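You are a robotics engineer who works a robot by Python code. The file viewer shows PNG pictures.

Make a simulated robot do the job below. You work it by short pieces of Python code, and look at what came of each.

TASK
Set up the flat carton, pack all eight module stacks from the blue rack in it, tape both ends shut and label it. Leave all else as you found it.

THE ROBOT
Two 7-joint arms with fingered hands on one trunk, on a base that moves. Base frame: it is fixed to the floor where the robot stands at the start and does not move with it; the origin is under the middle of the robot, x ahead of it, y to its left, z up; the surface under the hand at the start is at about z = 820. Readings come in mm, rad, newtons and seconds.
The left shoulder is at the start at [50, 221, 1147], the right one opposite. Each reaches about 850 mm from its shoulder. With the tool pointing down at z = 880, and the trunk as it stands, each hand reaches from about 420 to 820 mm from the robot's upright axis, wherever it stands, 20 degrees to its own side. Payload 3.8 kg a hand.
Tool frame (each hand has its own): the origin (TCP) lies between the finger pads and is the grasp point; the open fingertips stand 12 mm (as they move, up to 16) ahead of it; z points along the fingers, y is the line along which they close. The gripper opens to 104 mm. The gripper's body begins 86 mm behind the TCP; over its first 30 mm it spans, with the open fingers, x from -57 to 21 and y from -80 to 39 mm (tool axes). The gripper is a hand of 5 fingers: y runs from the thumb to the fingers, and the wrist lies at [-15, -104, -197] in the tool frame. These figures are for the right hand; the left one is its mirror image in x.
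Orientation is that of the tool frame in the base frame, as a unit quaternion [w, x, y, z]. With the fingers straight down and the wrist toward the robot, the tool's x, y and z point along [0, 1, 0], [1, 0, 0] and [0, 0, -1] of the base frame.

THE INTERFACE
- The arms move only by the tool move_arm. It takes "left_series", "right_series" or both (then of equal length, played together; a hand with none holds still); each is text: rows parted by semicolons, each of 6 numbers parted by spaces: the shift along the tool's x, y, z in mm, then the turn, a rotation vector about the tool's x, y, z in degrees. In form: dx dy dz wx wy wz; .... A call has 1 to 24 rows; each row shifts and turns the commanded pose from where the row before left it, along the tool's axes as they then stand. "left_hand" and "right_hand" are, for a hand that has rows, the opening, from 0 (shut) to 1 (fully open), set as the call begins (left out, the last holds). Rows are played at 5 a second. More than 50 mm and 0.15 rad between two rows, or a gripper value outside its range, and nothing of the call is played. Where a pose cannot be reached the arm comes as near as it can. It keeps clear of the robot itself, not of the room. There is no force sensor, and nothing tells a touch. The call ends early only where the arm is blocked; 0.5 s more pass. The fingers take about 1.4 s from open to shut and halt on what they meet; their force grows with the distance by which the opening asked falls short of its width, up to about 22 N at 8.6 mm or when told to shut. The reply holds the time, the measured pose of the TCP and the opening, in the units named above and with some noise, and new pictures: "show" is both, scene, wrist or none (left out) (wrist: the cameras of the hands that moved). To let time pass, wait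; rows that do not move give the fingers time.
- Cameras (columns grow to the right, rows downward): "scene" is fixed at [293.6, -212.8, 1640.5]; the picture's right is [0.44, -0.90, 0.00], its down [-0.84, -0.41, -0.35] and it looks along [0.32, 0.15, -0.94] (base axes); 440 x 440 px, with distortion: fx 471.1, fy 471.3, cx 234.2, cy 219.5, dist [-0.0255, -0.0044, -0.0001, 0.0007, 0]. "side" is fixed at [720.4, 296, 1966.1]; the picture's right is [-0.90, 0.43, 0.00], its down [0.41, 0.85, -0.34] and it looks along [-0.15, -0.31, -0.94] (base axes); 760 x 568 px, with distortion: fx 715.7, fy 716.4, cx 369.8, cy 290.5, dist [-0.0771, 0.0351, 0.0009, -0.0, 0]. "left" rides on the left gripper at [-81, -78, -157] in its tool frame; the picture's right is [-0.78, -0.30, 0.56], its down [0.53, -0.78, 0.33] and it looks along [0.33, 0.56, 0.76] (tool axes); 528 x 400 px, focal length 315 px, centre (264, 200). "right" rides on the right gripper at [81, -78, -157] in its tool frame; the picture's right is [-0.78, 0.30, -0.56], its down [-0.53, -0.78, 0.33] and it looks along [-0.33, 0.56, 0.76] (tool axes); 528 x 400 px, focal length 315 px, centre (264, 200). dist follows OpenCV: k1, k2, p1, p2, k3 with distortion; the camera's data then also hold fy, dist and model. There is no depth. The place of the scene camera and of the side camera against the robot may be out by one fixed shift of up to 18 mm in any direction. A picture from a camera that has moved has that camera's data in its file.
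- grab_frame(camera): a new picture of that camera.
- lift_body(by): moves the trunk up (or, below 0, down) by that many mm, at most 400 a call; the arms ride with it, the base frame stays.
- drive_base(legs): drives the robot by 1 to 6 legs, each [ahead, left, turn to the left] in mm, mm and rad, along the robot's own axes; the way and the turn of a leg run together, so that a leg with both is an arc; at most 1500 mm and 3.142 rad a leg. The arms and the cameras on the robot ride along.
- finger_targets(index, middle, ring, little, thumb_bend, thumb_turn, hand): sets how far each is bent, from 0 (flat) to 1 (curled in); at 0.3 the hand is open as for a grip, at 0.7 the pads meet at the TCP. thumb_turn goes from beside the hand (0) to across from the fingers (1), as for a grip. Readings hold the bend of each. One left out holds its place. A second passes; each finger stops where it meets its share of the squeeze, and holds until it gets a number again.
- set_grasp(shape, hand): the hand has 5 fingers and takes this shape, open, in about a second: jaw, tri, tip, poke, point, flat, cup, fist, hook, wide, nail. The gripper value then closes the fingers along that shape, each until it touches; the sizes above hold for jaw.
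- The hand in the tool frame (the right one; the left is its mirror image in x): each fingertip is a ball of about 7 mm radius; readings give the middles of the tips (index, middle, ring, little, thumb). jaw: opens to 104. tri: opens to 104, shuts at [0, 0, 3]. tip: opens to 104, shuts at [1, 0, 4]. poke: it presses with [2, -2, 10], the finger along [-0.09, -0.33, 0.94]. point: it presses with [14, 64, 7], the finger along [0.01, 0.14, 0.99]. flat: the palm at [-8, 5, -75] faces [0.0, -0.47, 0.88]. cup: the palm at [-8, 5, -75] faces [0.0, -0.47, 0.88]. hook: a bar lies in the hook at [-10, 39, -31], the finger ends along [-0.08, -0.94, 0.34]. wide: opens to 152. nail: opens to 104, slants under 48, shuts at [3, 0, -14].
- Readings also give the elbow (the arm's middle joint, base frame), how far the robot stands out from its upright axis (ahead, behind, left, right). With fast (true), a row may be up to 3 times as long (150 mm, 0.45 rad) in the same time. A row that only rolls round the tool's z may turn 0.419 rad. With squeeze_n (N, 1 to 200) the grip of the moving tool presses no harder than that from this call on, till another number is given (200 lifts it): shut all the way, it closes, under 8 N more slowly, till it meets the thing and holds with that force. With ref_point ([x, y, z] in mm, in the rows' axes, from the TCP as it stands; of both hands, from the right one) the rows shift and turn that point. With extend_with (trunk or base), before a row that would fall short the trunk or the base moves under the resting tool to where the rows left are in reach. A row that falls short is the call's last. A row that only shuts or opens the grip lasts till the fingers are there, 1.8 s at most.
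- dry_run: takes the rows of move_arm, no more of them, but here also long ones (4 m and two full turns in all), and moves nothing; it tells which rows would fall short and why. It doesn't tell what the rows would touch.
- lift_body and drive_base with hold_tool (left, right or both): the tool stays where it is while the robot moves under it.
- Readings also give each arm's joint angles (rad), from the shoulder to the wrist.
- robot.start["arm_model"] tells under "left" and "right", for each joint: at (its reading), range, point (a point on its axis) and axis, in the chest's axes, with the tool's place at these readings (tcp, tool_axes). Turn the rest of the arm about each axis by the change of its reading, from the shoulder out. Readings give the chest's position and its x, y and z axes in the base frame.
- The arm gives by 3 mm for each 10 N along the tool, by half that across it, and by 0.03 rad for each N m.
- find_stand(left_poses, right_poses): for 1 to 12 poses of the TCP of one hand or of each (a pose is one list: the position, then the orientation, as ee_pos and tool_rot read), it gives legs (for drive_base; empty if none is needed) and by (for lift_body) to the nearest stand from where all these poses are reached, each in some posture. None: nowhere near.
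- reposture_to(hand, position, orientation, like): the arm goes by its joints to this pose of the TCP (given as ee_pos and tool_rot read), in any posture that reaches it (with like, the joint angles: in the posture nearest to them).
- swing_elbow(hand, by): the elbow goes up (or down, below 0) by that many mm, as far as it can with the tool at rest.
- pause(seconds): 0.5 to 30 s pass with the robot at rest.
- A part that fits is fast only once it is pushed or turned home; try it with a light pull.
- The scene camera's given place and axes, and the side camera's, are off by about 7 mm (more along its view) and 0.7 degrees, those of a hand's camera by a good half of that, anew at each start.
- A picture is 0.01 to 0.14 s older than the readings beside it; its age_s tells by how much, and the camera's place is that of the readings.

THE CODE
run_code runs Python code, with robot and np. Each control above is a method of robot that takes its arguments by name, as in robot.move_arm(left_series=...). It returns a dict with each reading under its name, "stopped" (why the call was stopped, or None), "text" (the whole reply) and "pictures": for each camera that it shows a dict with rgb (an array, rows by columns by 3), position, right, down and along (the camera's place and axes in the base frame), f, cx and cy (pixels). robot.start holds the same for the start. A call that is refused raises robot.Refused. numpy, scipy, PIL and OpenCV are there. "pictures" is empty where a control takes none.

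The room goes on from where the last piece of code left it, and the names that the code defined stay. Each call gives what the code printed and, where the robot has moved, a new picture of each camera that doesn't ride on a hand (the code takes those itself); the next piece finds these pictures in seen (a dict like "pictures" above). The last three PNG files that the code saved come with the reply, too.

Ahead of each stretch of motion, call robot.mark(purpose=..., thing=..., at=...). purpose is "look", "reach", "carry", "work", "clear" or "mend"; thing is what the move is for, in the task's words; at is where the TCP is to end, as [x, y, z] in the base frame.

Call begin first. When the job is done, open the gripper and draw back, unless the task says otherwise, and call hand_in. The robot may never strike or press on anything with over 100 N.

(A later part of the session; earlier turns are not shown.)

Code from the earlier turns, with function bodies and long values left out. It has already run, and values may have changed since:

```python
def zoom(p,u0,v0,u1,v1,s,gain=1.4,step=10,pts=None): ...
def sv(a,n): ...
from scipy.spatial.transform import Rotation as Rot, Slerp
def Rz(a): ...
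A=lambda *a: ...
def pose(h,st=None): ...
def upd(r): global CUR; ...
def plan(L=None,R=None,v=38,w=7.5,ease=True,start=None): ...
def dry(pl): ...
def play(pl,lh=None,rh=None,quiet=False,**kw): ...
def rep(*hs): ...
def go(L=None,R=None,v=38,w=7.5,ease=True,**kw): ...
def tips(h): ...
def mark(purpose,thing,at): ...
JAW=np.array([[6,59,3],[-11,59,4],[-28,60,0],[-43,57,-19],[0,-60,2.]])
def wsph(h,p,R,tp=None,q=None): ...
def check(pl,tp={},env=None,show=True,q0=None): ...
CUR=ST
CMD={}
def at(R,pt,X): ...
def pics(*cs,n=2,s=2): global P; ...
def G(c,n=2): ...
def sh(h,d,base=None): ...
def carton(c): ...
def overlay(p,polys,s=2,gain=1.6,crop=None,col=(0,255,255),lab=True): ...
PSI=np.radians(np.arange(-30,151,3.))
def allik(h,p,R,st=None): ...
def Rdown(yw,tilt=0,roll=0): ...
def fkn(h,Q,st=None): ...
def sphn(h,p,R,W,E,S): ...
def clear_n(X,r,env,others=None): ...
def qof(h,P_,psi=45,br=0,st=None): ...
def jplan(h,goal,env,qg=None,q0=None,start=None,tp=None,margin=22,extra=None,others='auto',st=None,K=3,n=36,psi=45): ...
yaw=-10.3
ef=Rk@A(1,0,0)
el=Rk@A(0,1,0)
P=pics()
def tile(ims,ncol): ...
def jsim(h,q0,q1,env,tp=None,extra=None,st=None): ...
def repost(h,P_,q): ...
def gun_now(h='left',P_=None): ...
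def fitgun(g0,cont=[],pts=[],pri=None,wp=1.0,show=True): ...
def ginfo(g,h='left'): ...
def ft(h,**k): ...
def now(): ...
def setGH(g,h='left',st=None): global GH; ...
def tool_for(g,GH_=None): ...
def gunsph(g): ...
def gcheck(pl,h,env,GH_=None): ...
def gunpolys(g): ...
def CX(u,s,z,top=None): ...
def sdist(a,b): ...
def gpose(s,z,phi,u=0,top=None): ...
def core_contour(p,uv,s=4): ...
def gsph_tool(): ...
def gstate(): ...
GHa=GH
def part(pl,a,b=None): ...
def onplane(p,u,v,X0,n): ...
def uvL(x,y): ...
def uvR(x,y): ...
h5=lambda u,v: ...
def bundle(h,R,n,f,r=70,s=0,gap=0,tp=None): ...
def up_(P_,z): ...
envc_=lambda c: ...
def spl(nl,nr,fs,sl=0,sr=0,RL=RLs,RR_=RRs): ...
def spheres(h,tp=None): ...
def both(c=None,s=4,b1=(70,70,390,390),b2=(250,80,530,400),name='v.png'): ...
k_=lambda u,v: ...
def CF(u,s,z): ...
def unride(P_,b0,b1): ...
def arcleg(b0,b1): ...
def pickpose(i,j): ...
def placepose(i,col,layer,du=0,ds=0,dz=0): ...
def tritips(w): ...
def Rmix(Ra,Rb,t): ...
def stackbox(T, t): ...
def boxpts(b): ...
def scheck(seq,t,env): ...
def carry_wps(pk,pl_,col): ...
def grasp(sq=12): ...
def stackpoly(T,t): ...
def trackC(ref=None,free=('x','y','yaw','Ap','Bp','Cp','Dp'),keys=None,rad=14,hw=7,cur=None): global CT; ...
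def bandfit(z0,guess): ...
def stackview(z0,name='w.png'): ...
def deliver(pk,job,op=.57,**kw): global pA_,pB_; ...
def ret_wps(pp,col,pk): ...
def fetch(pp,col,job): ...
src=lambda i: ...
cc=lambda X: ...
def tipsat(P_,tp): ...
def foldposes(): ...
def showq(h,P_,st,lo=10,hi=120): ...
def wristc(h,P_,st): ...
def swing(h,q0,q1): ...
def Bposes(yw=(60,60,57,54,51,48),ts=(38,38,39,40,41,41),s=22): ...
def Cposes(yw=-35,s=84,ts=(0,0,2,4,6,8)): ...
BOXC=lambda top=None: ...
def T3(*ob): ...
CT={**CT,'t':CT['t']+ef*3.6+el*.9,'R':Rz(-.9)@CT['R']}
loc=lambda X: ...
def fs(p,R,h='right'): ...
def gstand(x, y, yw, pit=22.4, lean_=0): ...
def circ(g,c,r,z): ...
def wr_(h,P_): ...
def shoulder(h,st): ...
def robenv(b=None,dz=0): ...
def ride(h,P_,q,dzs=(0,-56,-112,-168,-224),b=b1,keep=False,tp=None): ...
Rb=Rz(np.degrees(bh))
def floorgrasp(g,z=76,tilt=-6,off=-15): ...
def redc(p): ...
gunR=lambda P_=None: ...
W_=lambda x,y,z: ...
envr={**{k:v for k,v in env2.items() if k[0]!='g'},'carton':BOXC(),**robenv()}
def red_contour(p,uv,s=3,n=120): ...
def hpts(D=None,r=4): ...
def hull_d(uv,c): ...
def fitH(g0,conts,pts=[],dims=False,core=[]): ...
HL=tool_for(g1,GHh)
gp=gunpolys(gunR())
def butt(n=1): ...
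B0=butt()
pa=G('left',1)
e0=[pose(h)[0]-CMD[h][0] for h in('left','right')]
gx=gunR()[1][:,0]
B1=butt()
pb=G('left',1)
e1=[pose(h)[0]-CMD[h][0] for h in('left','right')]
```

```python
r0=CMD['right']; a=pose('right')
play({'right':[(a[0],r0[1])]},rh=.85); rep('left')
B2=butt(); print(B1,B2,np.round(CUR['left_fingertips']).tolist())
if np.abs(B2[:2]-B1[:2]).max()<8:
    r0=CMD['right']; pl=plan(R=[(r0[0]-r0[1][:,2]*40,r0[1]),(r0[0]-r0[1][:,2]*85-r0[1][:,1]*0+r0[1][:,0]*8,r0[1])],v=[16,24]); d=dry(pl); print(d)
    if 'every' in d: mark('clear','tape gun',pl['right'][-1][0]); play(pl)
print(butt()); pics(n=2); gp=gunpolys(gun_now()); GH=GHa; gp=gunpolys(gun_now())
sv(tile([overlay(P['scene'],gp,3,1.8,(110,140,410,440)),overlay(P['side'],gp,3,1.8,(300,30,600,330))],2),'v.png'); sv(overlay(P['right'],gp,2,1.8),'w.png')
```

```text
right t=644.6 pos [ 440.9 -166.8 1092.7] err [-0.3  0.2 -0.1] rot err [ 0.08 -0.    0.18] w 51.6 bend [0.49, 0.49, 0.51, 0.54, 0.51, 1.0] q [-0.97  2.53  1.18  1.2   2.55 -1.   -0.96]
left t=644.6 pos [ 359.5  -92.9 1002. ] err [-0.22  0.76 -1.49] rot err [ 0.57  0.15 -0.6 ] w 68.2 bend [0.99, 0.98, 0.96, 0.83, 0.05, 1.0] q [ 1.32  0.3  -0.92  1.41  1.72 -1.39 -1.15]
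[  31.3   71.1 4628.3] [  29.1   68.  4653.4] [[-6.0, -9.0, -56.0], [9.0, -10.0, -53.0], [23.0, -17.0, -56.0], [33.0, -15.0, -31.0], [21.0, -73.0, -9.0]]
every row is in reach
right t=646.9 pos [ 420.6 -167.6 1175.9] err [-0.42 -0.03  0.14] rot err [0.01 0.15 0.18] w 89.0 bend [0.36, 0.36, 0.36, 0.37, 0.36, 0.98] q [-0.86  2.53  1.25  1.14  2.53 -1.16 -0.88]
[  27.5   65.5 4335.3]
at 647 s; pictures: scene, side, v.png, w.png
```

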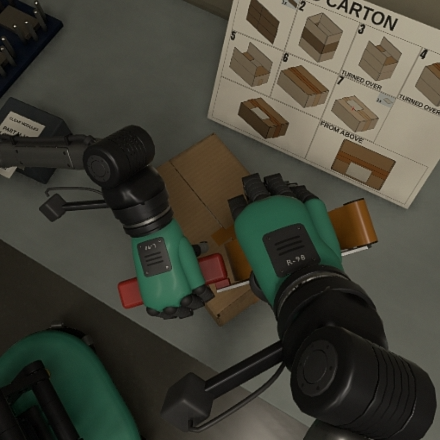

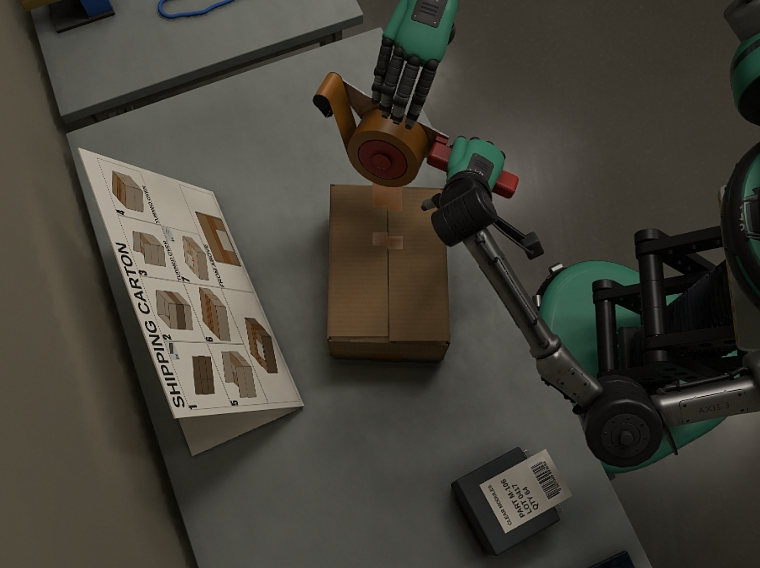

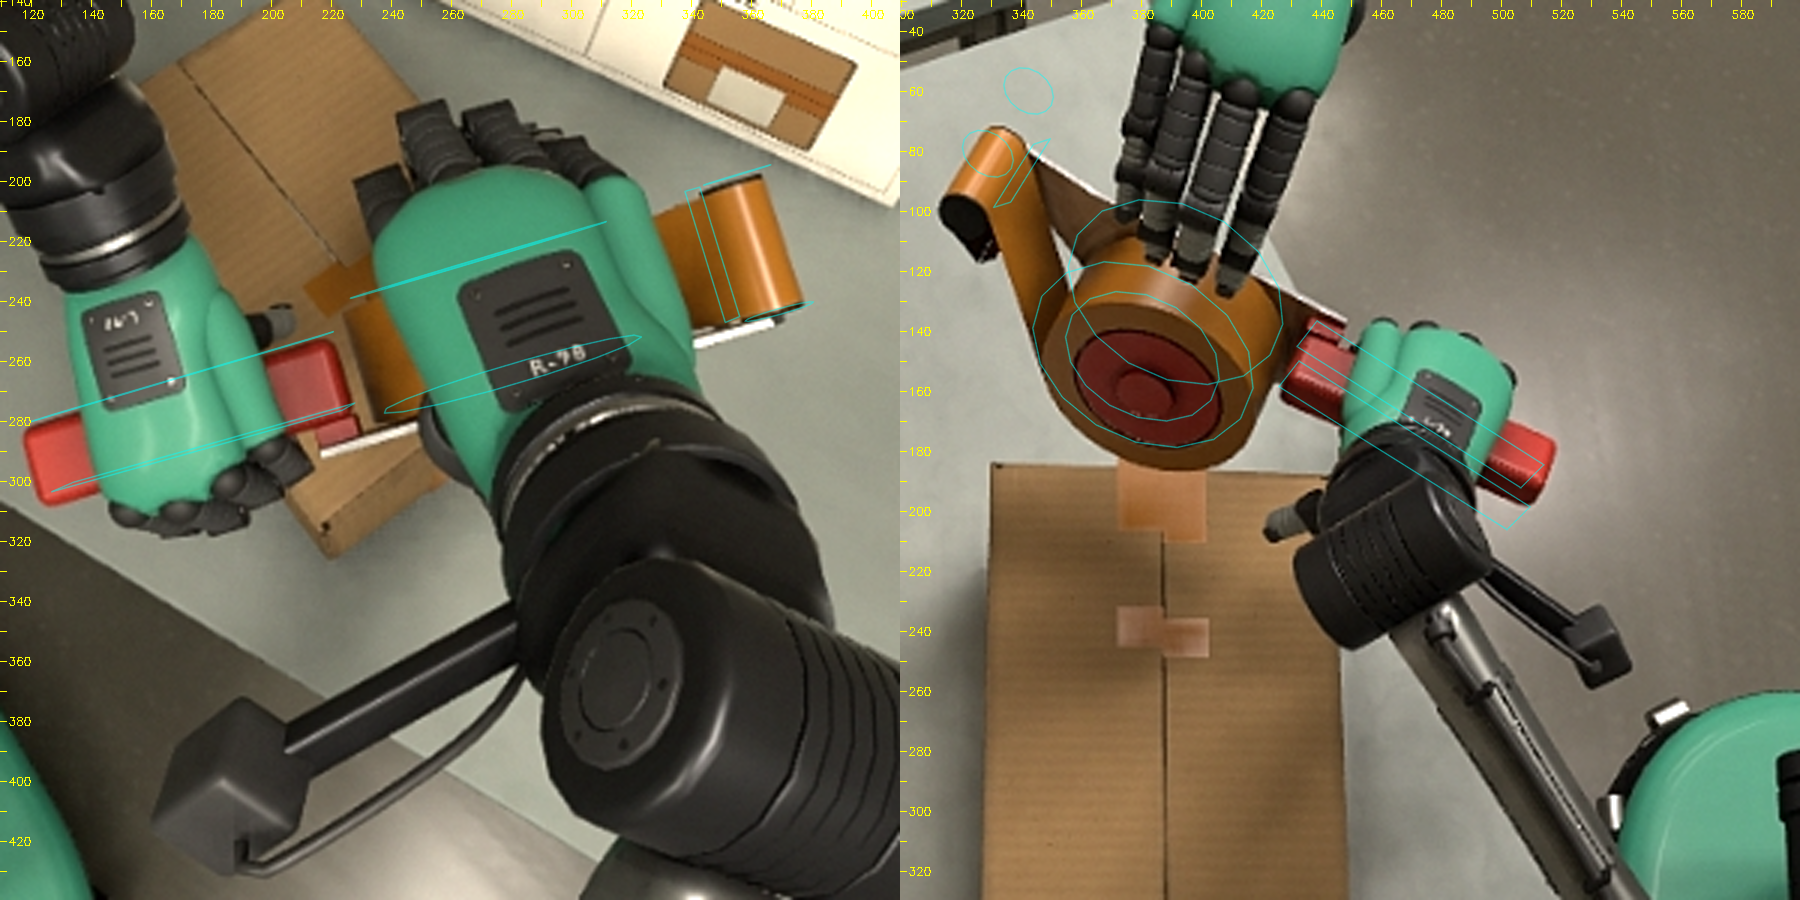

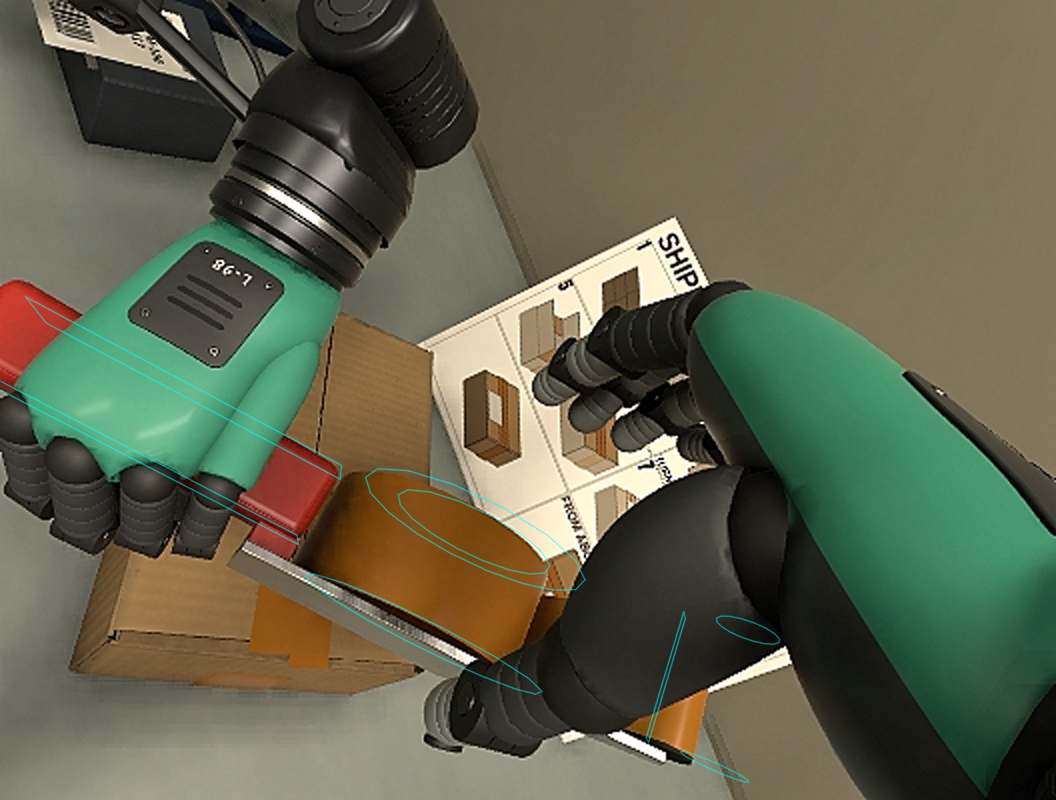

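```python
S_,D_,R_=P['scene'],P['side'],P['right']; L_=G('left',2)
g0=gun_now(); c0=g0[0]+g0[1]@A(-230,28,0); Rr_=Rot.from_rotvec(g0[1][:,2]*np.radians(7)).as_matrix(); g0=(c0+Rr_@(g0[0]-c0),Rr_@g0[1])
g1=fitgun(g0,[(D_,core_contour(D_,(368,165)))],[(D_,A(0,0,26),320.5,100),(S_,A(0,0,26),353.5,201),(S_,A(0,0,-26),367,244.5),(S_,A(-294,20,11),118.5,283.5),(S_,A(-294,20,-15),123.5,306.5),(D_,A(-294,20,-15),517,178),(D_,A(-294,36,11),509,196),(S_,A(-167,20,11),219,253.5)],wp=1.2)
setGH(g1); ginfo(g1); GHc=GH; print(GH[0],np.degrees(Rot.from_matrix(GHa[1].T@GH[1]).as_rotvec()))
gp=gunpolys(g1); sv(tile([overlay(S_,gp,3,1.8,(110,140,410,440)),overlay(D_,gp,3,1.8,(300,30,600,330))],2),'v.png')
r0=CMD['right']; RA=(r0[0]+Rb@A(-45,-135,15),Rz(-14)@r0[1]); pl=plan(R=[RA],v=34); o=check(pl,env=envr); print(dry(pl))
RB_=(A(305,-215,1010),Rdown(yaw+40,34)); Q,M,El=allik('right',*RB_)
Wl=np.vstack([wsph('left',*pose('left'),None,np.array(CUR['left_joint angles']))[0],gunsph(g1)])
for ps in (20,35,50):
    i=np.abs(PSI-np.radians(ps)).argmin(); print(ps,M[i].round(2),Q[i,0].round(2)); jsim('right',o['right'][-1],Q[i,0],envr,JAW)
    p,R,W,E=fkn('right',np.linspace(o['right'][-1],Q[i,0],13)); X,r_=sphn('right',p,R,W,E,spheres('right',JAW)[0]); print(clear_n(X,r_,{},Wl).round())
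```

```text
gun fit cost 5.64 roller [ 513.9 -252.7 1124.5] turn (gun axes) [-3.8  0.1  3.7]
handle front [ 74. -10. -57.] butt [-54.  -1. -73.] gx [ 0.99 -0.07  0.12] gy [-0.14 -0.43  0.89] gz [-0.01 -0.9  -0.43]
tips in gun frame [[-246.0, 41.0, -2.0], [-231.0, 41.0, -0.0], [-217.0, 41.0, 7.0], [-205.0, 58.0, -5.0], [-193.0, 98.0, 34.0]]
[244.3   -8.57 -63.61] [-3.84 -0.1  10.7 ]
right 6 rows, ik err 0.0 q [-0.55  2.18  0.97  1.42  2.49 -1.13 -0.76] {}
hand-hand 75 at row 0
every row is in reach
20 [0.41 0.28] [ 0.35  0.58  0.16  2.1   1.27 -1.16 -0.42]
path [[317.0, -264.0, 1191.0], [245.0, -345.0, 1156.0], [192.0, -385.0, 1101.0], [174.0, -386.0, 1040.0], [194.0, -353.0, 994.0], [244.0, -294.0, 980.0], [305.0, -215.0, 1010.0]]
clear [251. 271. 289. 303. 284. 257. 230. 205. 184. 173. 159. 138. 125.]
[105. 141. 178. 210. 233. 245. 246. 236. 214. 182. 142.  96.  45.]
35 [0.41 0.23] [ 0.31  0.82  0.07  2.1   1.39 -0.95 -0.37]
path [[317.0, -264.0, 1191.0], [258.0, -338.0, 1156.0], [213.0, -376.0, 1106.0], [196.0, -379.0, 1052.0], [211.0, -350.0, 1008.0], [253.0, -294.0, 990.0], [305.0, -215.0, 1010.0]]
clear [251. 268. 284. 298. 288. 262. 238. 215. 197. 183. 163. 141. 125.]
[105. 133. 164. 191. 212. 224. 225. 217. 200. 174. 138.  94.  45.]
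50 [0.41 0.19] [ 0.31  1.05 -0.03  2.1   1.52 -0.74 -0.33]
path [[317.0, -264.0, 1191.0], [270.0, -330.0, 1157.0], [234.0, -367.0, 1112.0], [219.0, -372.0, 1064.0], [229.0, -347.0, 1023.0], [262.0, -294.0, 1001.0], [305.0, -215.0, 1010.0]]
clear [251. 266. 279. 291. 291. 270. 248. 228. 207. 186. 167. 144. 125.]
[105. 126. 150. 173. 190. 202. 205. 198. 183. 160. 130.  92.  45.]
at 647 s; pictures: scene, side, v.png
```

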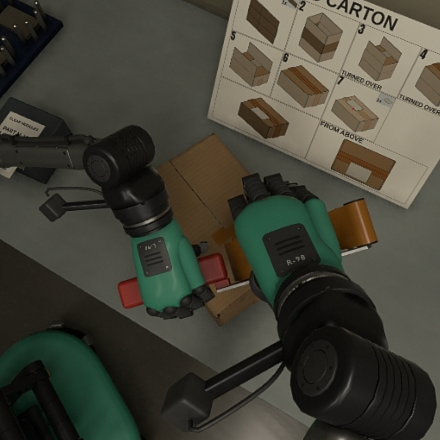

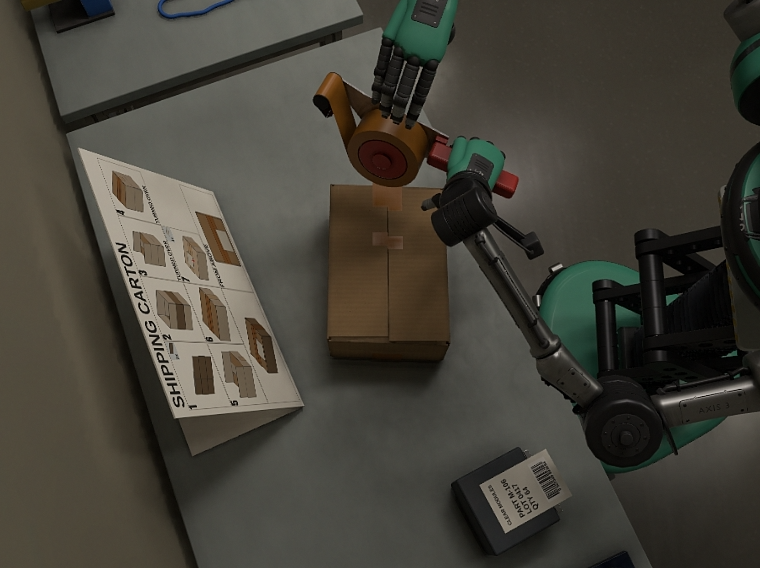

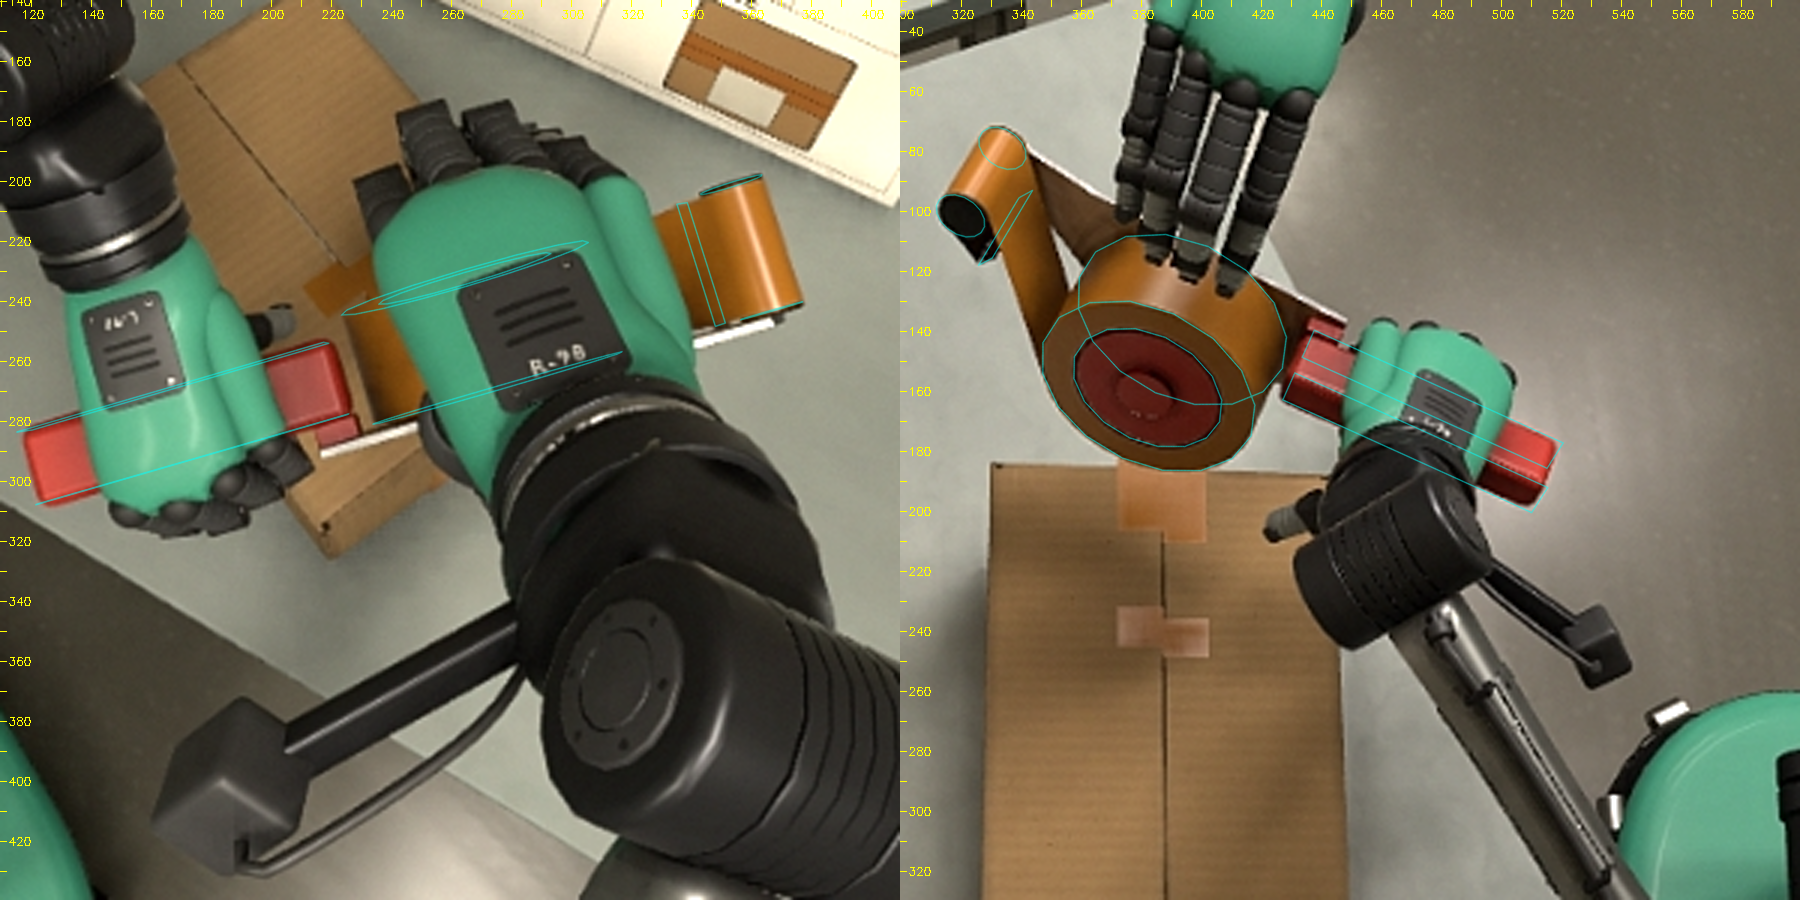

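```python
RB_=(A(262,-240,985),Rdown(yaw+38,36)); Q,M,El=allik('right',*RB_); qB=Q[np.abs(PSI-np.radians(28)).argmin(),0]; print(qB,M[np.abs(PSI-np.radians(28)).argmin()])
mark('clear','tape gun',RB_[0]); play(pl)
jsim('right',np.array(CUR['right_joint angles']),qB,envr,JAW)
r=repost('right',RB_,qB); print(CUR['right_elbow'])
r=upd(robot.set_grasp(shape='flat',hand='right'))
r=ft('right',index=.27,middle=.27,ring=.28,little=.29); print(butt(),CUR['left_bend'])
STG=tool_for(gpose(-175,60,100,0),GHa); qg,mg=qof('left',STG,70,0); print(qg,mg)
tpW=np.array(CUR['left_fingertips'],float)
Wr,Nr=wsph('right',*pose('right'),None,np.array(CUR['right_joint angles']))
wp=jplan('left',STG,envr,qg=qg,tp=tpW,margin=40,extra=gsph_tool(),others=Wr)
pl=plan(wp,v=36,w=7); qs=check(pl,env=envr); gcheck(pl,'left',envr); print(dry(pl))
print([cc(gun_now('left',w)[0]).round().tolist() for w in wp]); print([w[0].round().tolist() for w in wp]); print(np.array(qs['left'])[::4].round(2))
print('gun-right',[round(sdist(Wr,gunsph(gun_now('left',x)))[0]) for x in pl['left']]); print('gx z',[round(gun_now('left',x)[1][2,0],2) for x in pl['left']])
```

```text
[ 0.09  0.69  0.32  2.14  1.45 -1.01 -0.54] [0.38 0.38]
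right t=648.6 pos [ 316.9 -264.2 1190.2] err [ 0.38 -0.04 -0.56] rot err [-0.28  0.16  0.04] w 89.0 bend [0.36, 0.36, 0.36, 0.37, 0.36, 0.98] q [-0.66  2.15  1.14  1.41  2.39 -1.17 -0.71]
path [[317.0, -265.0, 1189.0], [255.0, -339.0, 1154.0], [203.0, -380.0, 1104.0], [176.0, -385.0, 1047.0], [181.0, -360.0, 998.0], [214.0, -309.0, 973.0], [262.0, -240.0, 985.0]]
clear [257. 274. 289. 301. 286. 261. 237. 214. 193. 178. 170. 154. 134.]
right t=651.0 pos [ 261.5 -240.1  985.6] err [-0.22  0.06  0.58] rot err [ 0.21 -0.01 -0.22] w 89.0 bend [0.36, 0.36, 0.36, 0.37, 0.36, 0.98] q [-0.11  1.09  0.29  2.14  1.72 -0.63 -0.55]
[-246.2, -228.3, 1012.8]
None []
right t=653.2 pos [ 261.5 -240.6  985.5] err [-0.22 -0.44  0.48] rot err [ 0.21 -0.01 -0.22] w 40.5 bend [0.15, 0.23, 0.26, 0.28, 0.32, 0.09] q [-0.11  1.09  0.29  2.14  1.72 -0.63 -0.55]
[[7.0, 79.0, -8.0], [-11.0, 70.0, 3.0], [-28.0, 65.0, -1.0], [-48.0, 57.0, -19.0], [40.0, 56.0, -46.0]]
[  27.4   65.1 4305.7] [0.99, 0.98, 0.96, 0.84, 0.04, 1.0]
[ 1.72 -0.21 -1.33  0.97  0.12 -0.83  2.71] 0.19606884796462604
jplan left len 335 mm 155 deg clear short by -3 min 43 qg [ 1.72 -0.21 -1.33  0.97  0.12 -0.83  2.71]
left 23 rows, ik err 0.1 q [ 1.46 -0.33 -0.89  0.97 -0.18 -0.83  2.36] {}
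hand-hand 67 at row 14
gun clearance {}
every row is in reach
[[[134.0, -117.0, 200.0]], [[148.0, -68.0, 178.0]], [[135.0, -39.0, 147.0]], [[105.0, -40.0, 114.0]], [[69.0, -71.0, 85.0]], [[33.0, -130.0, 64.0]], [[2.0, -215.0, 55.0]]]
[[359.0, -134.0, 1039.0], [363.0, -174.0, 1073.0], [371.0, -212.0, 1107.0], [381.0, -248.0, 1139.0], [392.0, -283.0, 1169.0], [406.0, -317.0, 1195.0], [415.0, -343.0, 1217.0]]
[[ 1.33  0.32 -0.92  1.42  1.72 -1.33 -1.08]
 [ 1.31  0.28 -0.88  1.45  1.6  -1.08 -0.62]
 [ 1.33  0.24 -0.9   1.47  1.36 -0.84 -0.04]
 [ 1.34  0.13 -0.89  1.43  0.93 -0.73  0.66]
 [ 1.32 -0.08 -0.81  1.3   0.43 -0.74  1.31]
 [ 1.4  -0.26 -0.85  1.08 -0.04 -0.78  2.07]]
gun-right [113, 117, 116, 109, 102, 98, 98, 97, 99, 103, 109, 113, 106, 99, 92, 86, 79, 74, 69, 66, 64, 62, 58]
gx z [np.float64(0.12), np.float64(0.08), np.float64(0.03), np.float64(-0.02), np.float64(-0.08), np.float64(-0.14), np.float64(-0.2), np.float64(-0.27), np.float64(-0.34), np.float64(-0.42), np.float64(-0.49), np.float64(-0.56), np.float64(-0.63), np.float64(-0.7), np.float64(-0.76), np.float64(-0.82), np.float64(-0.87), np.float64(-0.91), np.float64(-0.95), np.float64(-0.97), np.float64(-0.99), np.float64(-1.0), np.float64(-1.0)]
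at 653 s; pictures: scene, side
```

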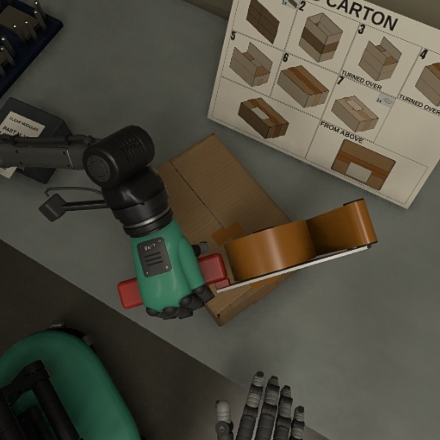

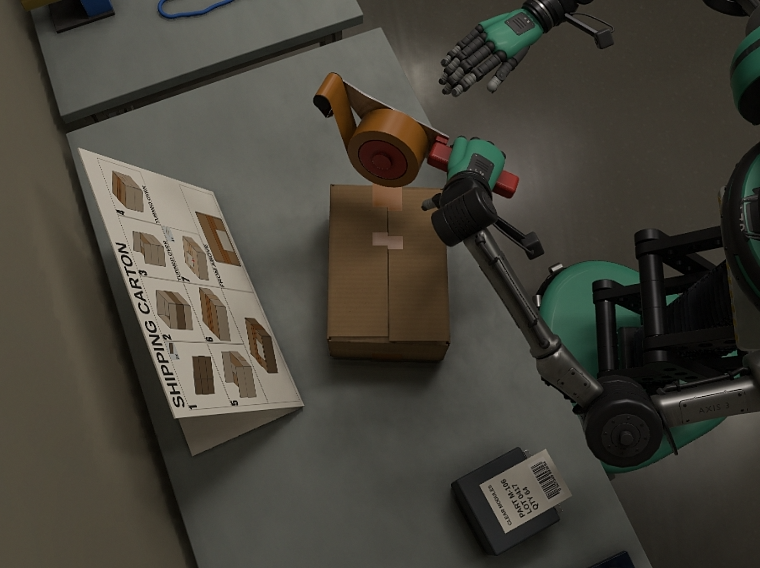

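```python
STG=tool_for(gpose(-152,62,98,0),GHa); qg,mg=qof('left',STG,70,0)
wp=jplan('left',STG,envr,qg=qg,tp=tpW,margin=40,extra=gsph_tool(),others=Wr)
pl=plan(wp,v=34,w=6.5); qs=check(pl,env=envr); gcheck(pl,'left',envr); d=dry(pl); print(d); assert 'every' in d
k=next(i for i,x in enumerate(pl['left']) if gun_now('left',x)[1][2,0]<-.6)
Ba=butt(); mark('carry','tape gun',STG[0]); play(part(pl,0,k)); Bb=butt(); print(Ba,Bb,CUR['left_bend'])
if abs(Bb[2]/Ba[2]-1)<.15 and np.abs(Bb[:2]-Ba[:2]).max()<9:
    play(part(pl,k)); print(butt(),CUR['left_bend'],CUR['left_elbow'])
pics(n=2); gp=gunpolys(gun_now())
sv(tile([overlay(P['scene'],gp,3,1.8,(140,140,440,440)),overlay(P['side'],gp,3,1.8,(280,0,580,300))],2),'v.png'); sv(tile([overlay(P['right'],gp,2,1.8),overlay(P['left'],gp,2,1.8)],2),'w.png')
```

```text
jplan left len 322 mm 156 deg clear short by -8 min 48 qg [ 1.63 -0.11 -1.22  1.12  0.06 -0.87  2.65]
left 25 rows, ik err 0.0 q [ 1.35 -0.28 -0.78  1.13 -0.2  -0.85  2.26] {}
hand-hand 78 at row 16
gun clearance {}
every row is in reach
left t=656.3 pos [ 381.4 -215.8 1127.2] err [ 0.35 -1.3   1.09] rot err [-0.33  0.7  -0.2 ] w 71.1 bend [0.98, 0.98, 0.96, 0.84, 0.01, 1.0] q [ 1.31  0.21 -0.88  1.49  1.1  -0.73  0.46]
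[  27.4   65.2 4301.9] [  31.4   61.6 5247.5] [0.98, 0.98, 0.96, 0.84, 0.01, 1.0]
at 656 s; pictures: scene, side, v.png
```

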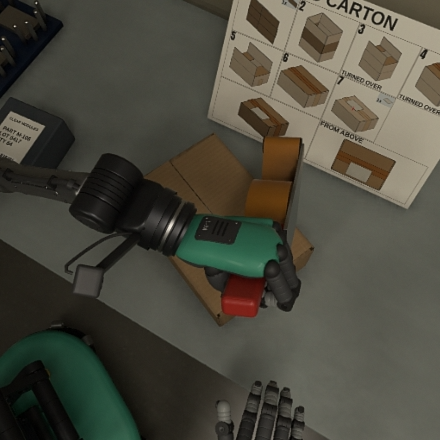

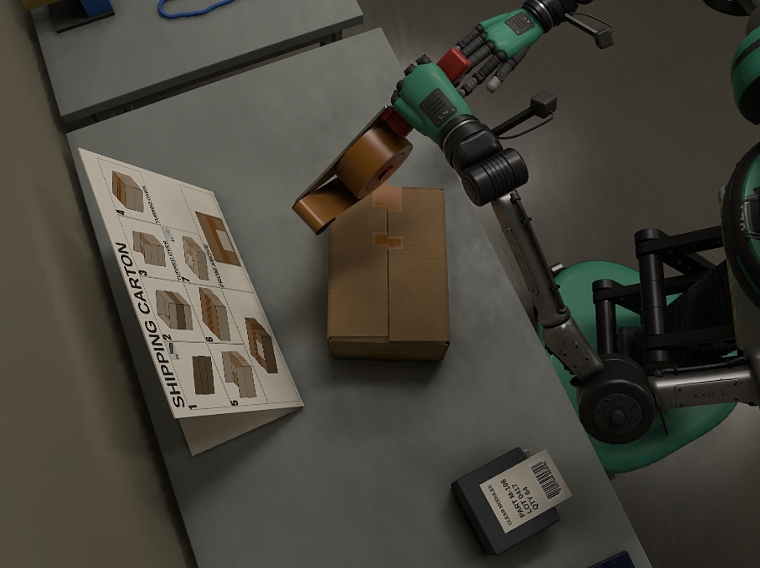

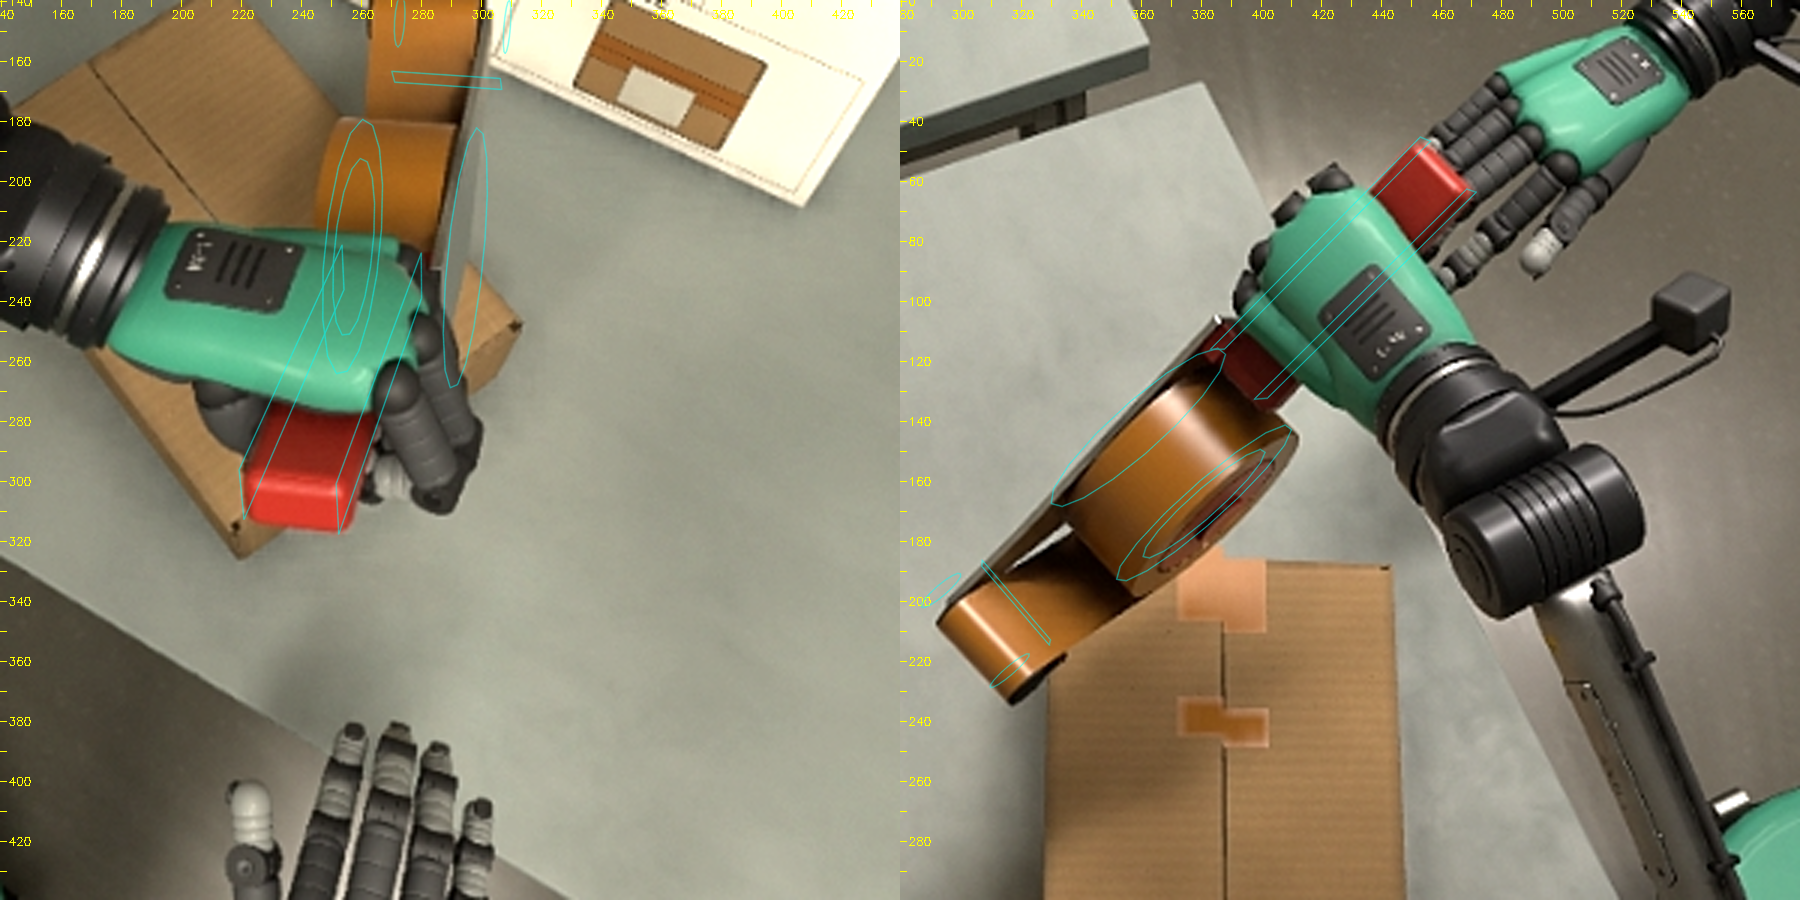

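```python
play(part(pl,k)); print(butt(),CUR['left_bend'],CUR['left_elbow']); gstate()
pics(n=2); gp=gunpolys(gun_now())
sv(tile([overlay(P['scene'],gp,3,1.8,(140,140,440,440)),overlay(P['side'],gp,3,1.8,(280,0,580,300))],2),'v.png'); sv(overlay(P['right'],gp,3,1.8),'w.png')
```

```text
left t=659.3 pos [ 429.  -316.  1222.5] err [ 0.31 -0.82 -0.35] rot err [ 0.02 -0.65  0.01] w 72.0 bend [0.99, 0.99, 0.97, 0.86, 0.01, 1.0] q [ 1.42 -0.23 -0.9   1.11 -0.14 -0.85  2.37]
[  31.9   73.9 4226.3] [0.99, 0.99, 0.97, 0.86, 0.01, 1.0] [294.5, 175.6, 1082.9]
roller u,s,z [   5.3 -192.    57.8] phi 87.6 axis [1.   0.07 0.01] M(u,s,z) [ 0.18 -0.33  0.01] Fperp [1.  0.5 0.5]
at 659 s; pictures: scene, side, v.png, w.png
```

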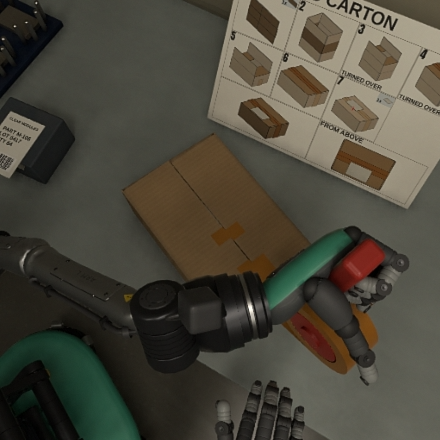

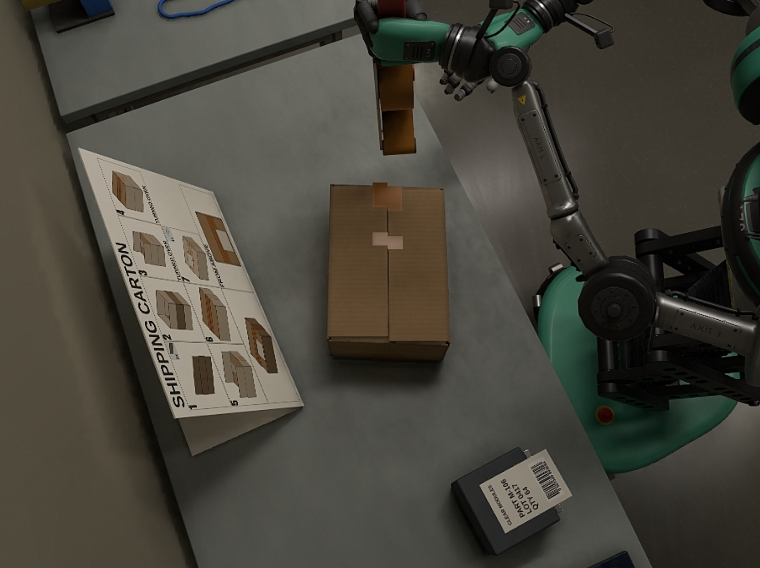

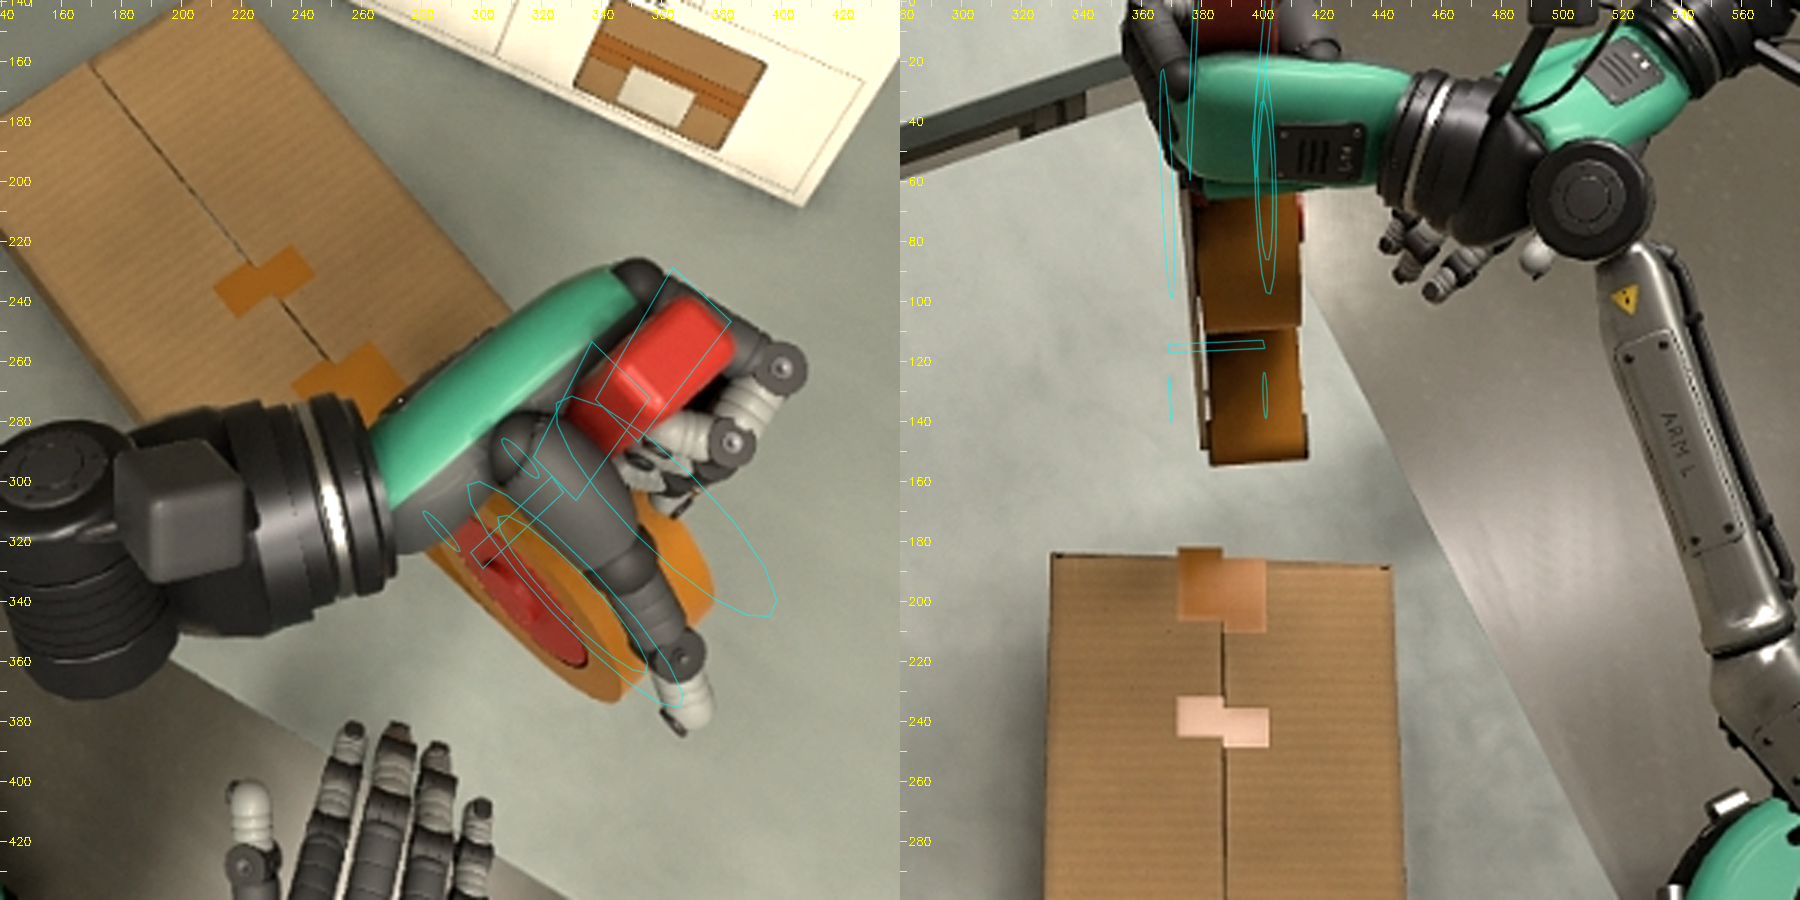

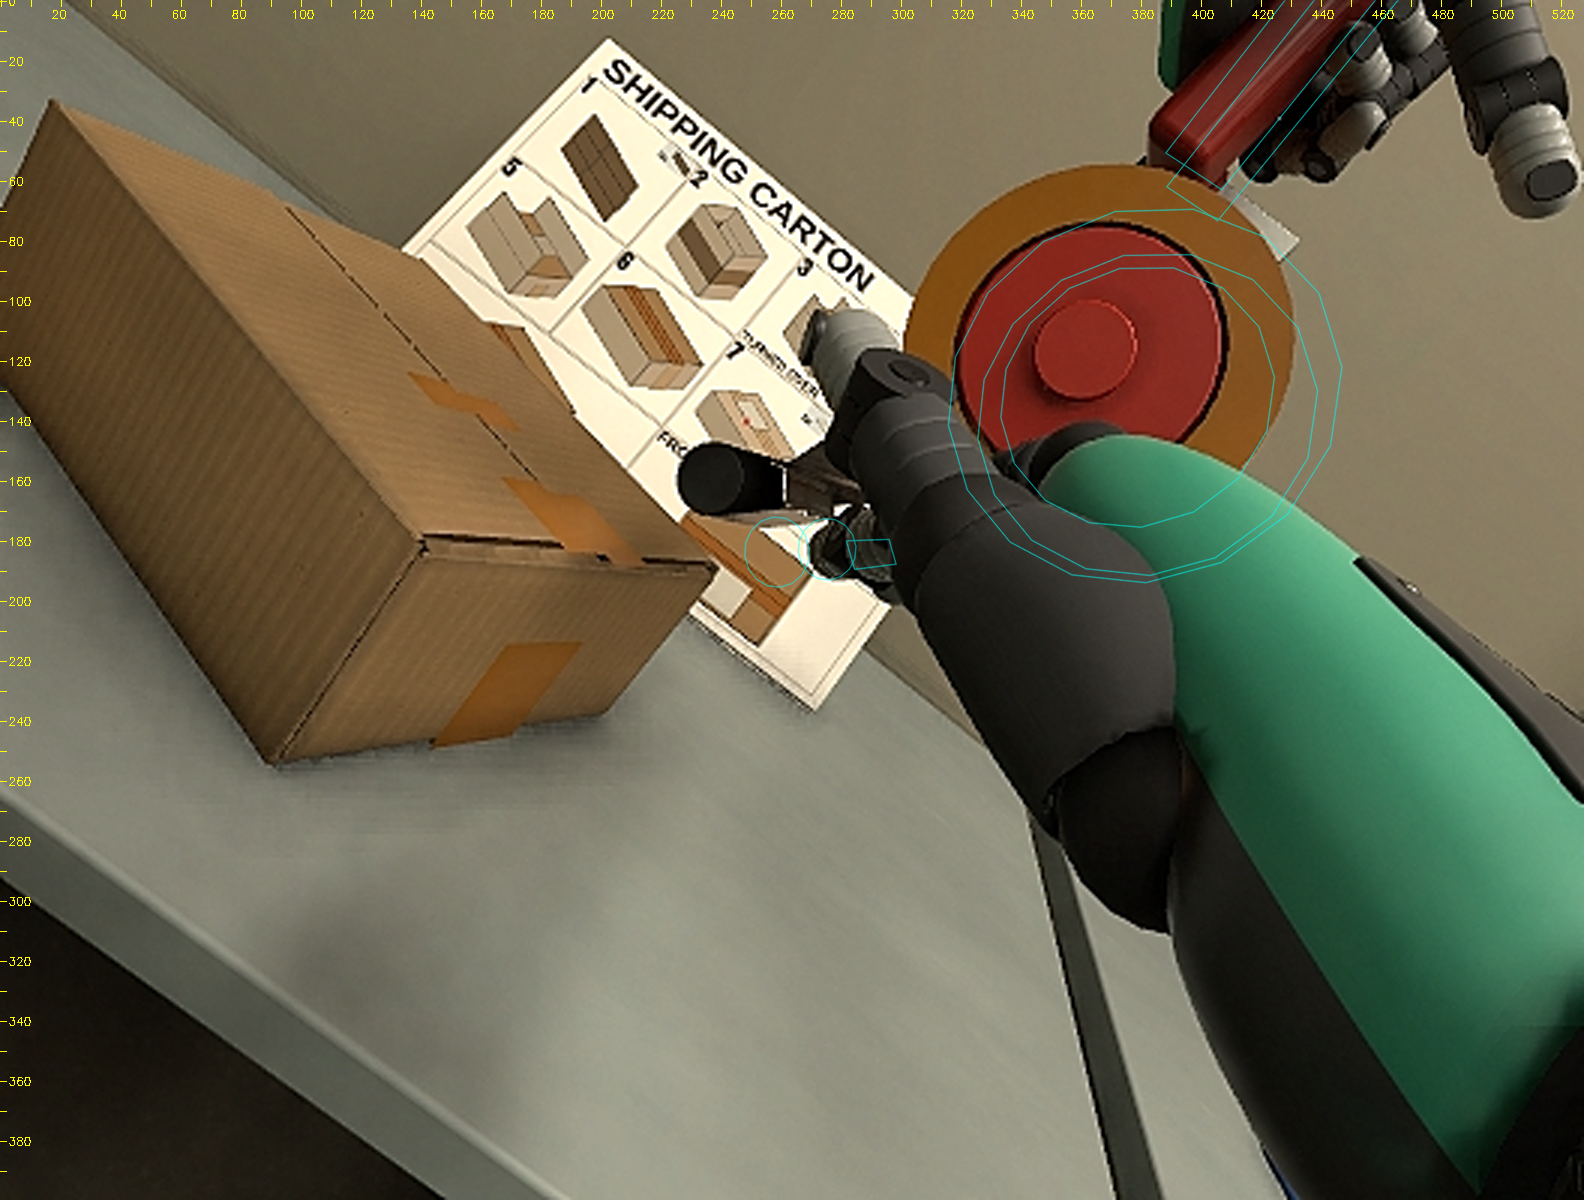

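```python
S_,D_,R_=P['scene'],P['side'],P['right']
cr=core_contour(R_,(335,105)); cr=cr[(cr[:,1]<140)]
g0=gun_now(); g0=(g0[0]-ef*15+el*25,g0[1])
g1=fitgun(g0,[(R_,cr)],[(R_,A(0,0,26),235.7,158.7),(D_,A(0,0,-26),382,147),(D_,A(0,0,26),414.5,145.5),(S_,A(-294,28,-15),376,247),(S_,A(-294,28,11),353,268)],wp=1.2)
setGH(g1); ginfo(g1); GHu=GH; gstate(); print(GH[0],np.degrees(Rot.from_matrix(GHa[1].T@GH[1]).as_rotvec()))
gp={**gunpolys(g1),**{k:v for k,v in carton(CT).items() if k in('D','B','Bp','Cp')}}
sv(tile([overlay(S_,gp,3,1.8,(140,140,440,440)),overlay(D_,gp,3,1.8,(280,0,580,300))],2),'v.png'); sv(overlay(R_,gp,3,1.8),'w.png')
```

```text
gun fit cost 2.59 roller [ 423.9 -199.4  989.7] turn (gun axes) [ 0.6 -3.6 -7. ]
handle front [ 73. -14. -69.] butt [-56.  -5. -67.] gx [ 1.   -0.07 -0.02] gy [-0.02 -0.45  0.89] gz [-0.07 -0.89 -0.45]
tips in gun frame [[-247.0, 39.0, -7.0], [-233.0, 40.0, -6.0], [-215.0, 41.0, -0.0], [-207.0, 58.0, -9.0], [-206.0, 107.0, 30.0]]
roller u,s,z [ -15.4 -164.2   63.7] phi 94.3 axis [ 1.    0.06 -0.05] M(u,s,z) [ 0.18 -0.33  0.01] Fperp [1.1 0.6 0.6]
[240.75 -12.56 -98.38] [-2.88 -3.82  3.86]
Traceback (most recent call last):
  File "code308", line 6, in <module>
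    gp={**gunpolys(g1),**{k:v for k,v in carton(CT).items() if k in('D','B','Bp','Cp')}}
                                         ~~~~~~^^^^
ValueError: setting an array element with a sequence. The requested array has an inhomogeneous shape after 2 dimensions. The detected shape was (2, 3) + inhomogeneous part.
at 659 s; pictures: none, as the robot has not moved
```

```python
HL=51.
gp={**gunpolys(g1),**{k:v for k,v in carton(CT).items() if k in('D','B','Bp','Cp')}}
sv(tile([overlay(S_,gp,3,1.8,(140,140,440,440)),overlay(D_,gp,3,1.8,(280,0,580,300))],2),'v.png'); sv(overlay(R_,gp,3,1.8),'w.png')
for uv in ((144,247),(172,214),(193,213.5),(168,245),(140,180),(238,189),(90,254),(202,237)): print(cc(onplane(R_,*uv,CX(0,-131.5,0),el)).round())
r=now(); tpR=np.array(CUR['right_fingertips'],float); print(tpR.round().tolist())
RHo=Rdown(yaw+36,38); HOLD=at(RHo,tpR[1],CX(-56,20,4)); print(tipsat(HOLD,tpR).round().tolist())
Rw=[at(Rdown(yaw+37,37),tpR[1],CX(-112,-70,52)),at(RHo,tpR[1],CX(-64,10,30)),HOLD]
pR=plan(R=Rw,v=[34,28,10]); o=check(pR,env=envr); print(dry(pR)); print([round(sdist(wsph('right',*w)[0],gunsph(g1))[0]) for w in pR['right']])
Wr=wsph('right',*HOLD,None,o['right'][-1])[0]
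for a in ((-160,-46,104),(-120,-46,107),(-120,5,95),(-40,4,88),(30,4,88),(128,-20,38)):
    T=tool_for(gpose(*a)); q,m=qof('left',T,50,0); print(a,round(m,2),round(sdist(Wr,wsph('left',*T,tpW,q)[0])[0]),round(sdist(Wr,gunsph(gpose(*a)))[0]))
```

```text
[[ -21. -132. -103.]]
[[ -15. -131.  -47.]]
[[  28. -131.  -50.]]
[[  26. -132. -110.]]
[[ -97. -132.    3.]]
[[  95. -132.   -5.]]
[[ -97. -132.  -97.]]
[[ 103. -132. -108.]]
[[7.0, 59.0, 1.0], [-11.0, 64.0, 3.0], [-27.0, 63.0, -1.0], [-48.0, 57.0, -19.0], [40.0, 56.0, -47.0]]
[[-70.0, 32.0, 2.0], [-56.0, 20.0, 4.0], [-49.0, 5.0, 6.0], [-50.0, -21.0, 17.0], [-116.0, 40.0, 39.0]]
right 13 rows, ik err 0.2 q [ 0.38  0.41 -0.61  2.04  0.35 -0.66  0.15] {'carton': (-3, 'tip', 12)}
hand-hand 92 at row 9
every row is in reach
[59, 56, 57, 60, 64, 74, 84, 94, 101, 104, 105, 107, 108]
(-160, -46, 104) 0.22 60 135
(-120, -46, 107) 0.3 60 102
(-120, 5, 95) 0.3 77 86
(-40, 4, 88) 0.61 105 23
(30, 4, 88) 0.74 126 23
(128, -20, 38) 0.84 230 94
at 660 s; pictures: scene, side, v.png, w.png
```

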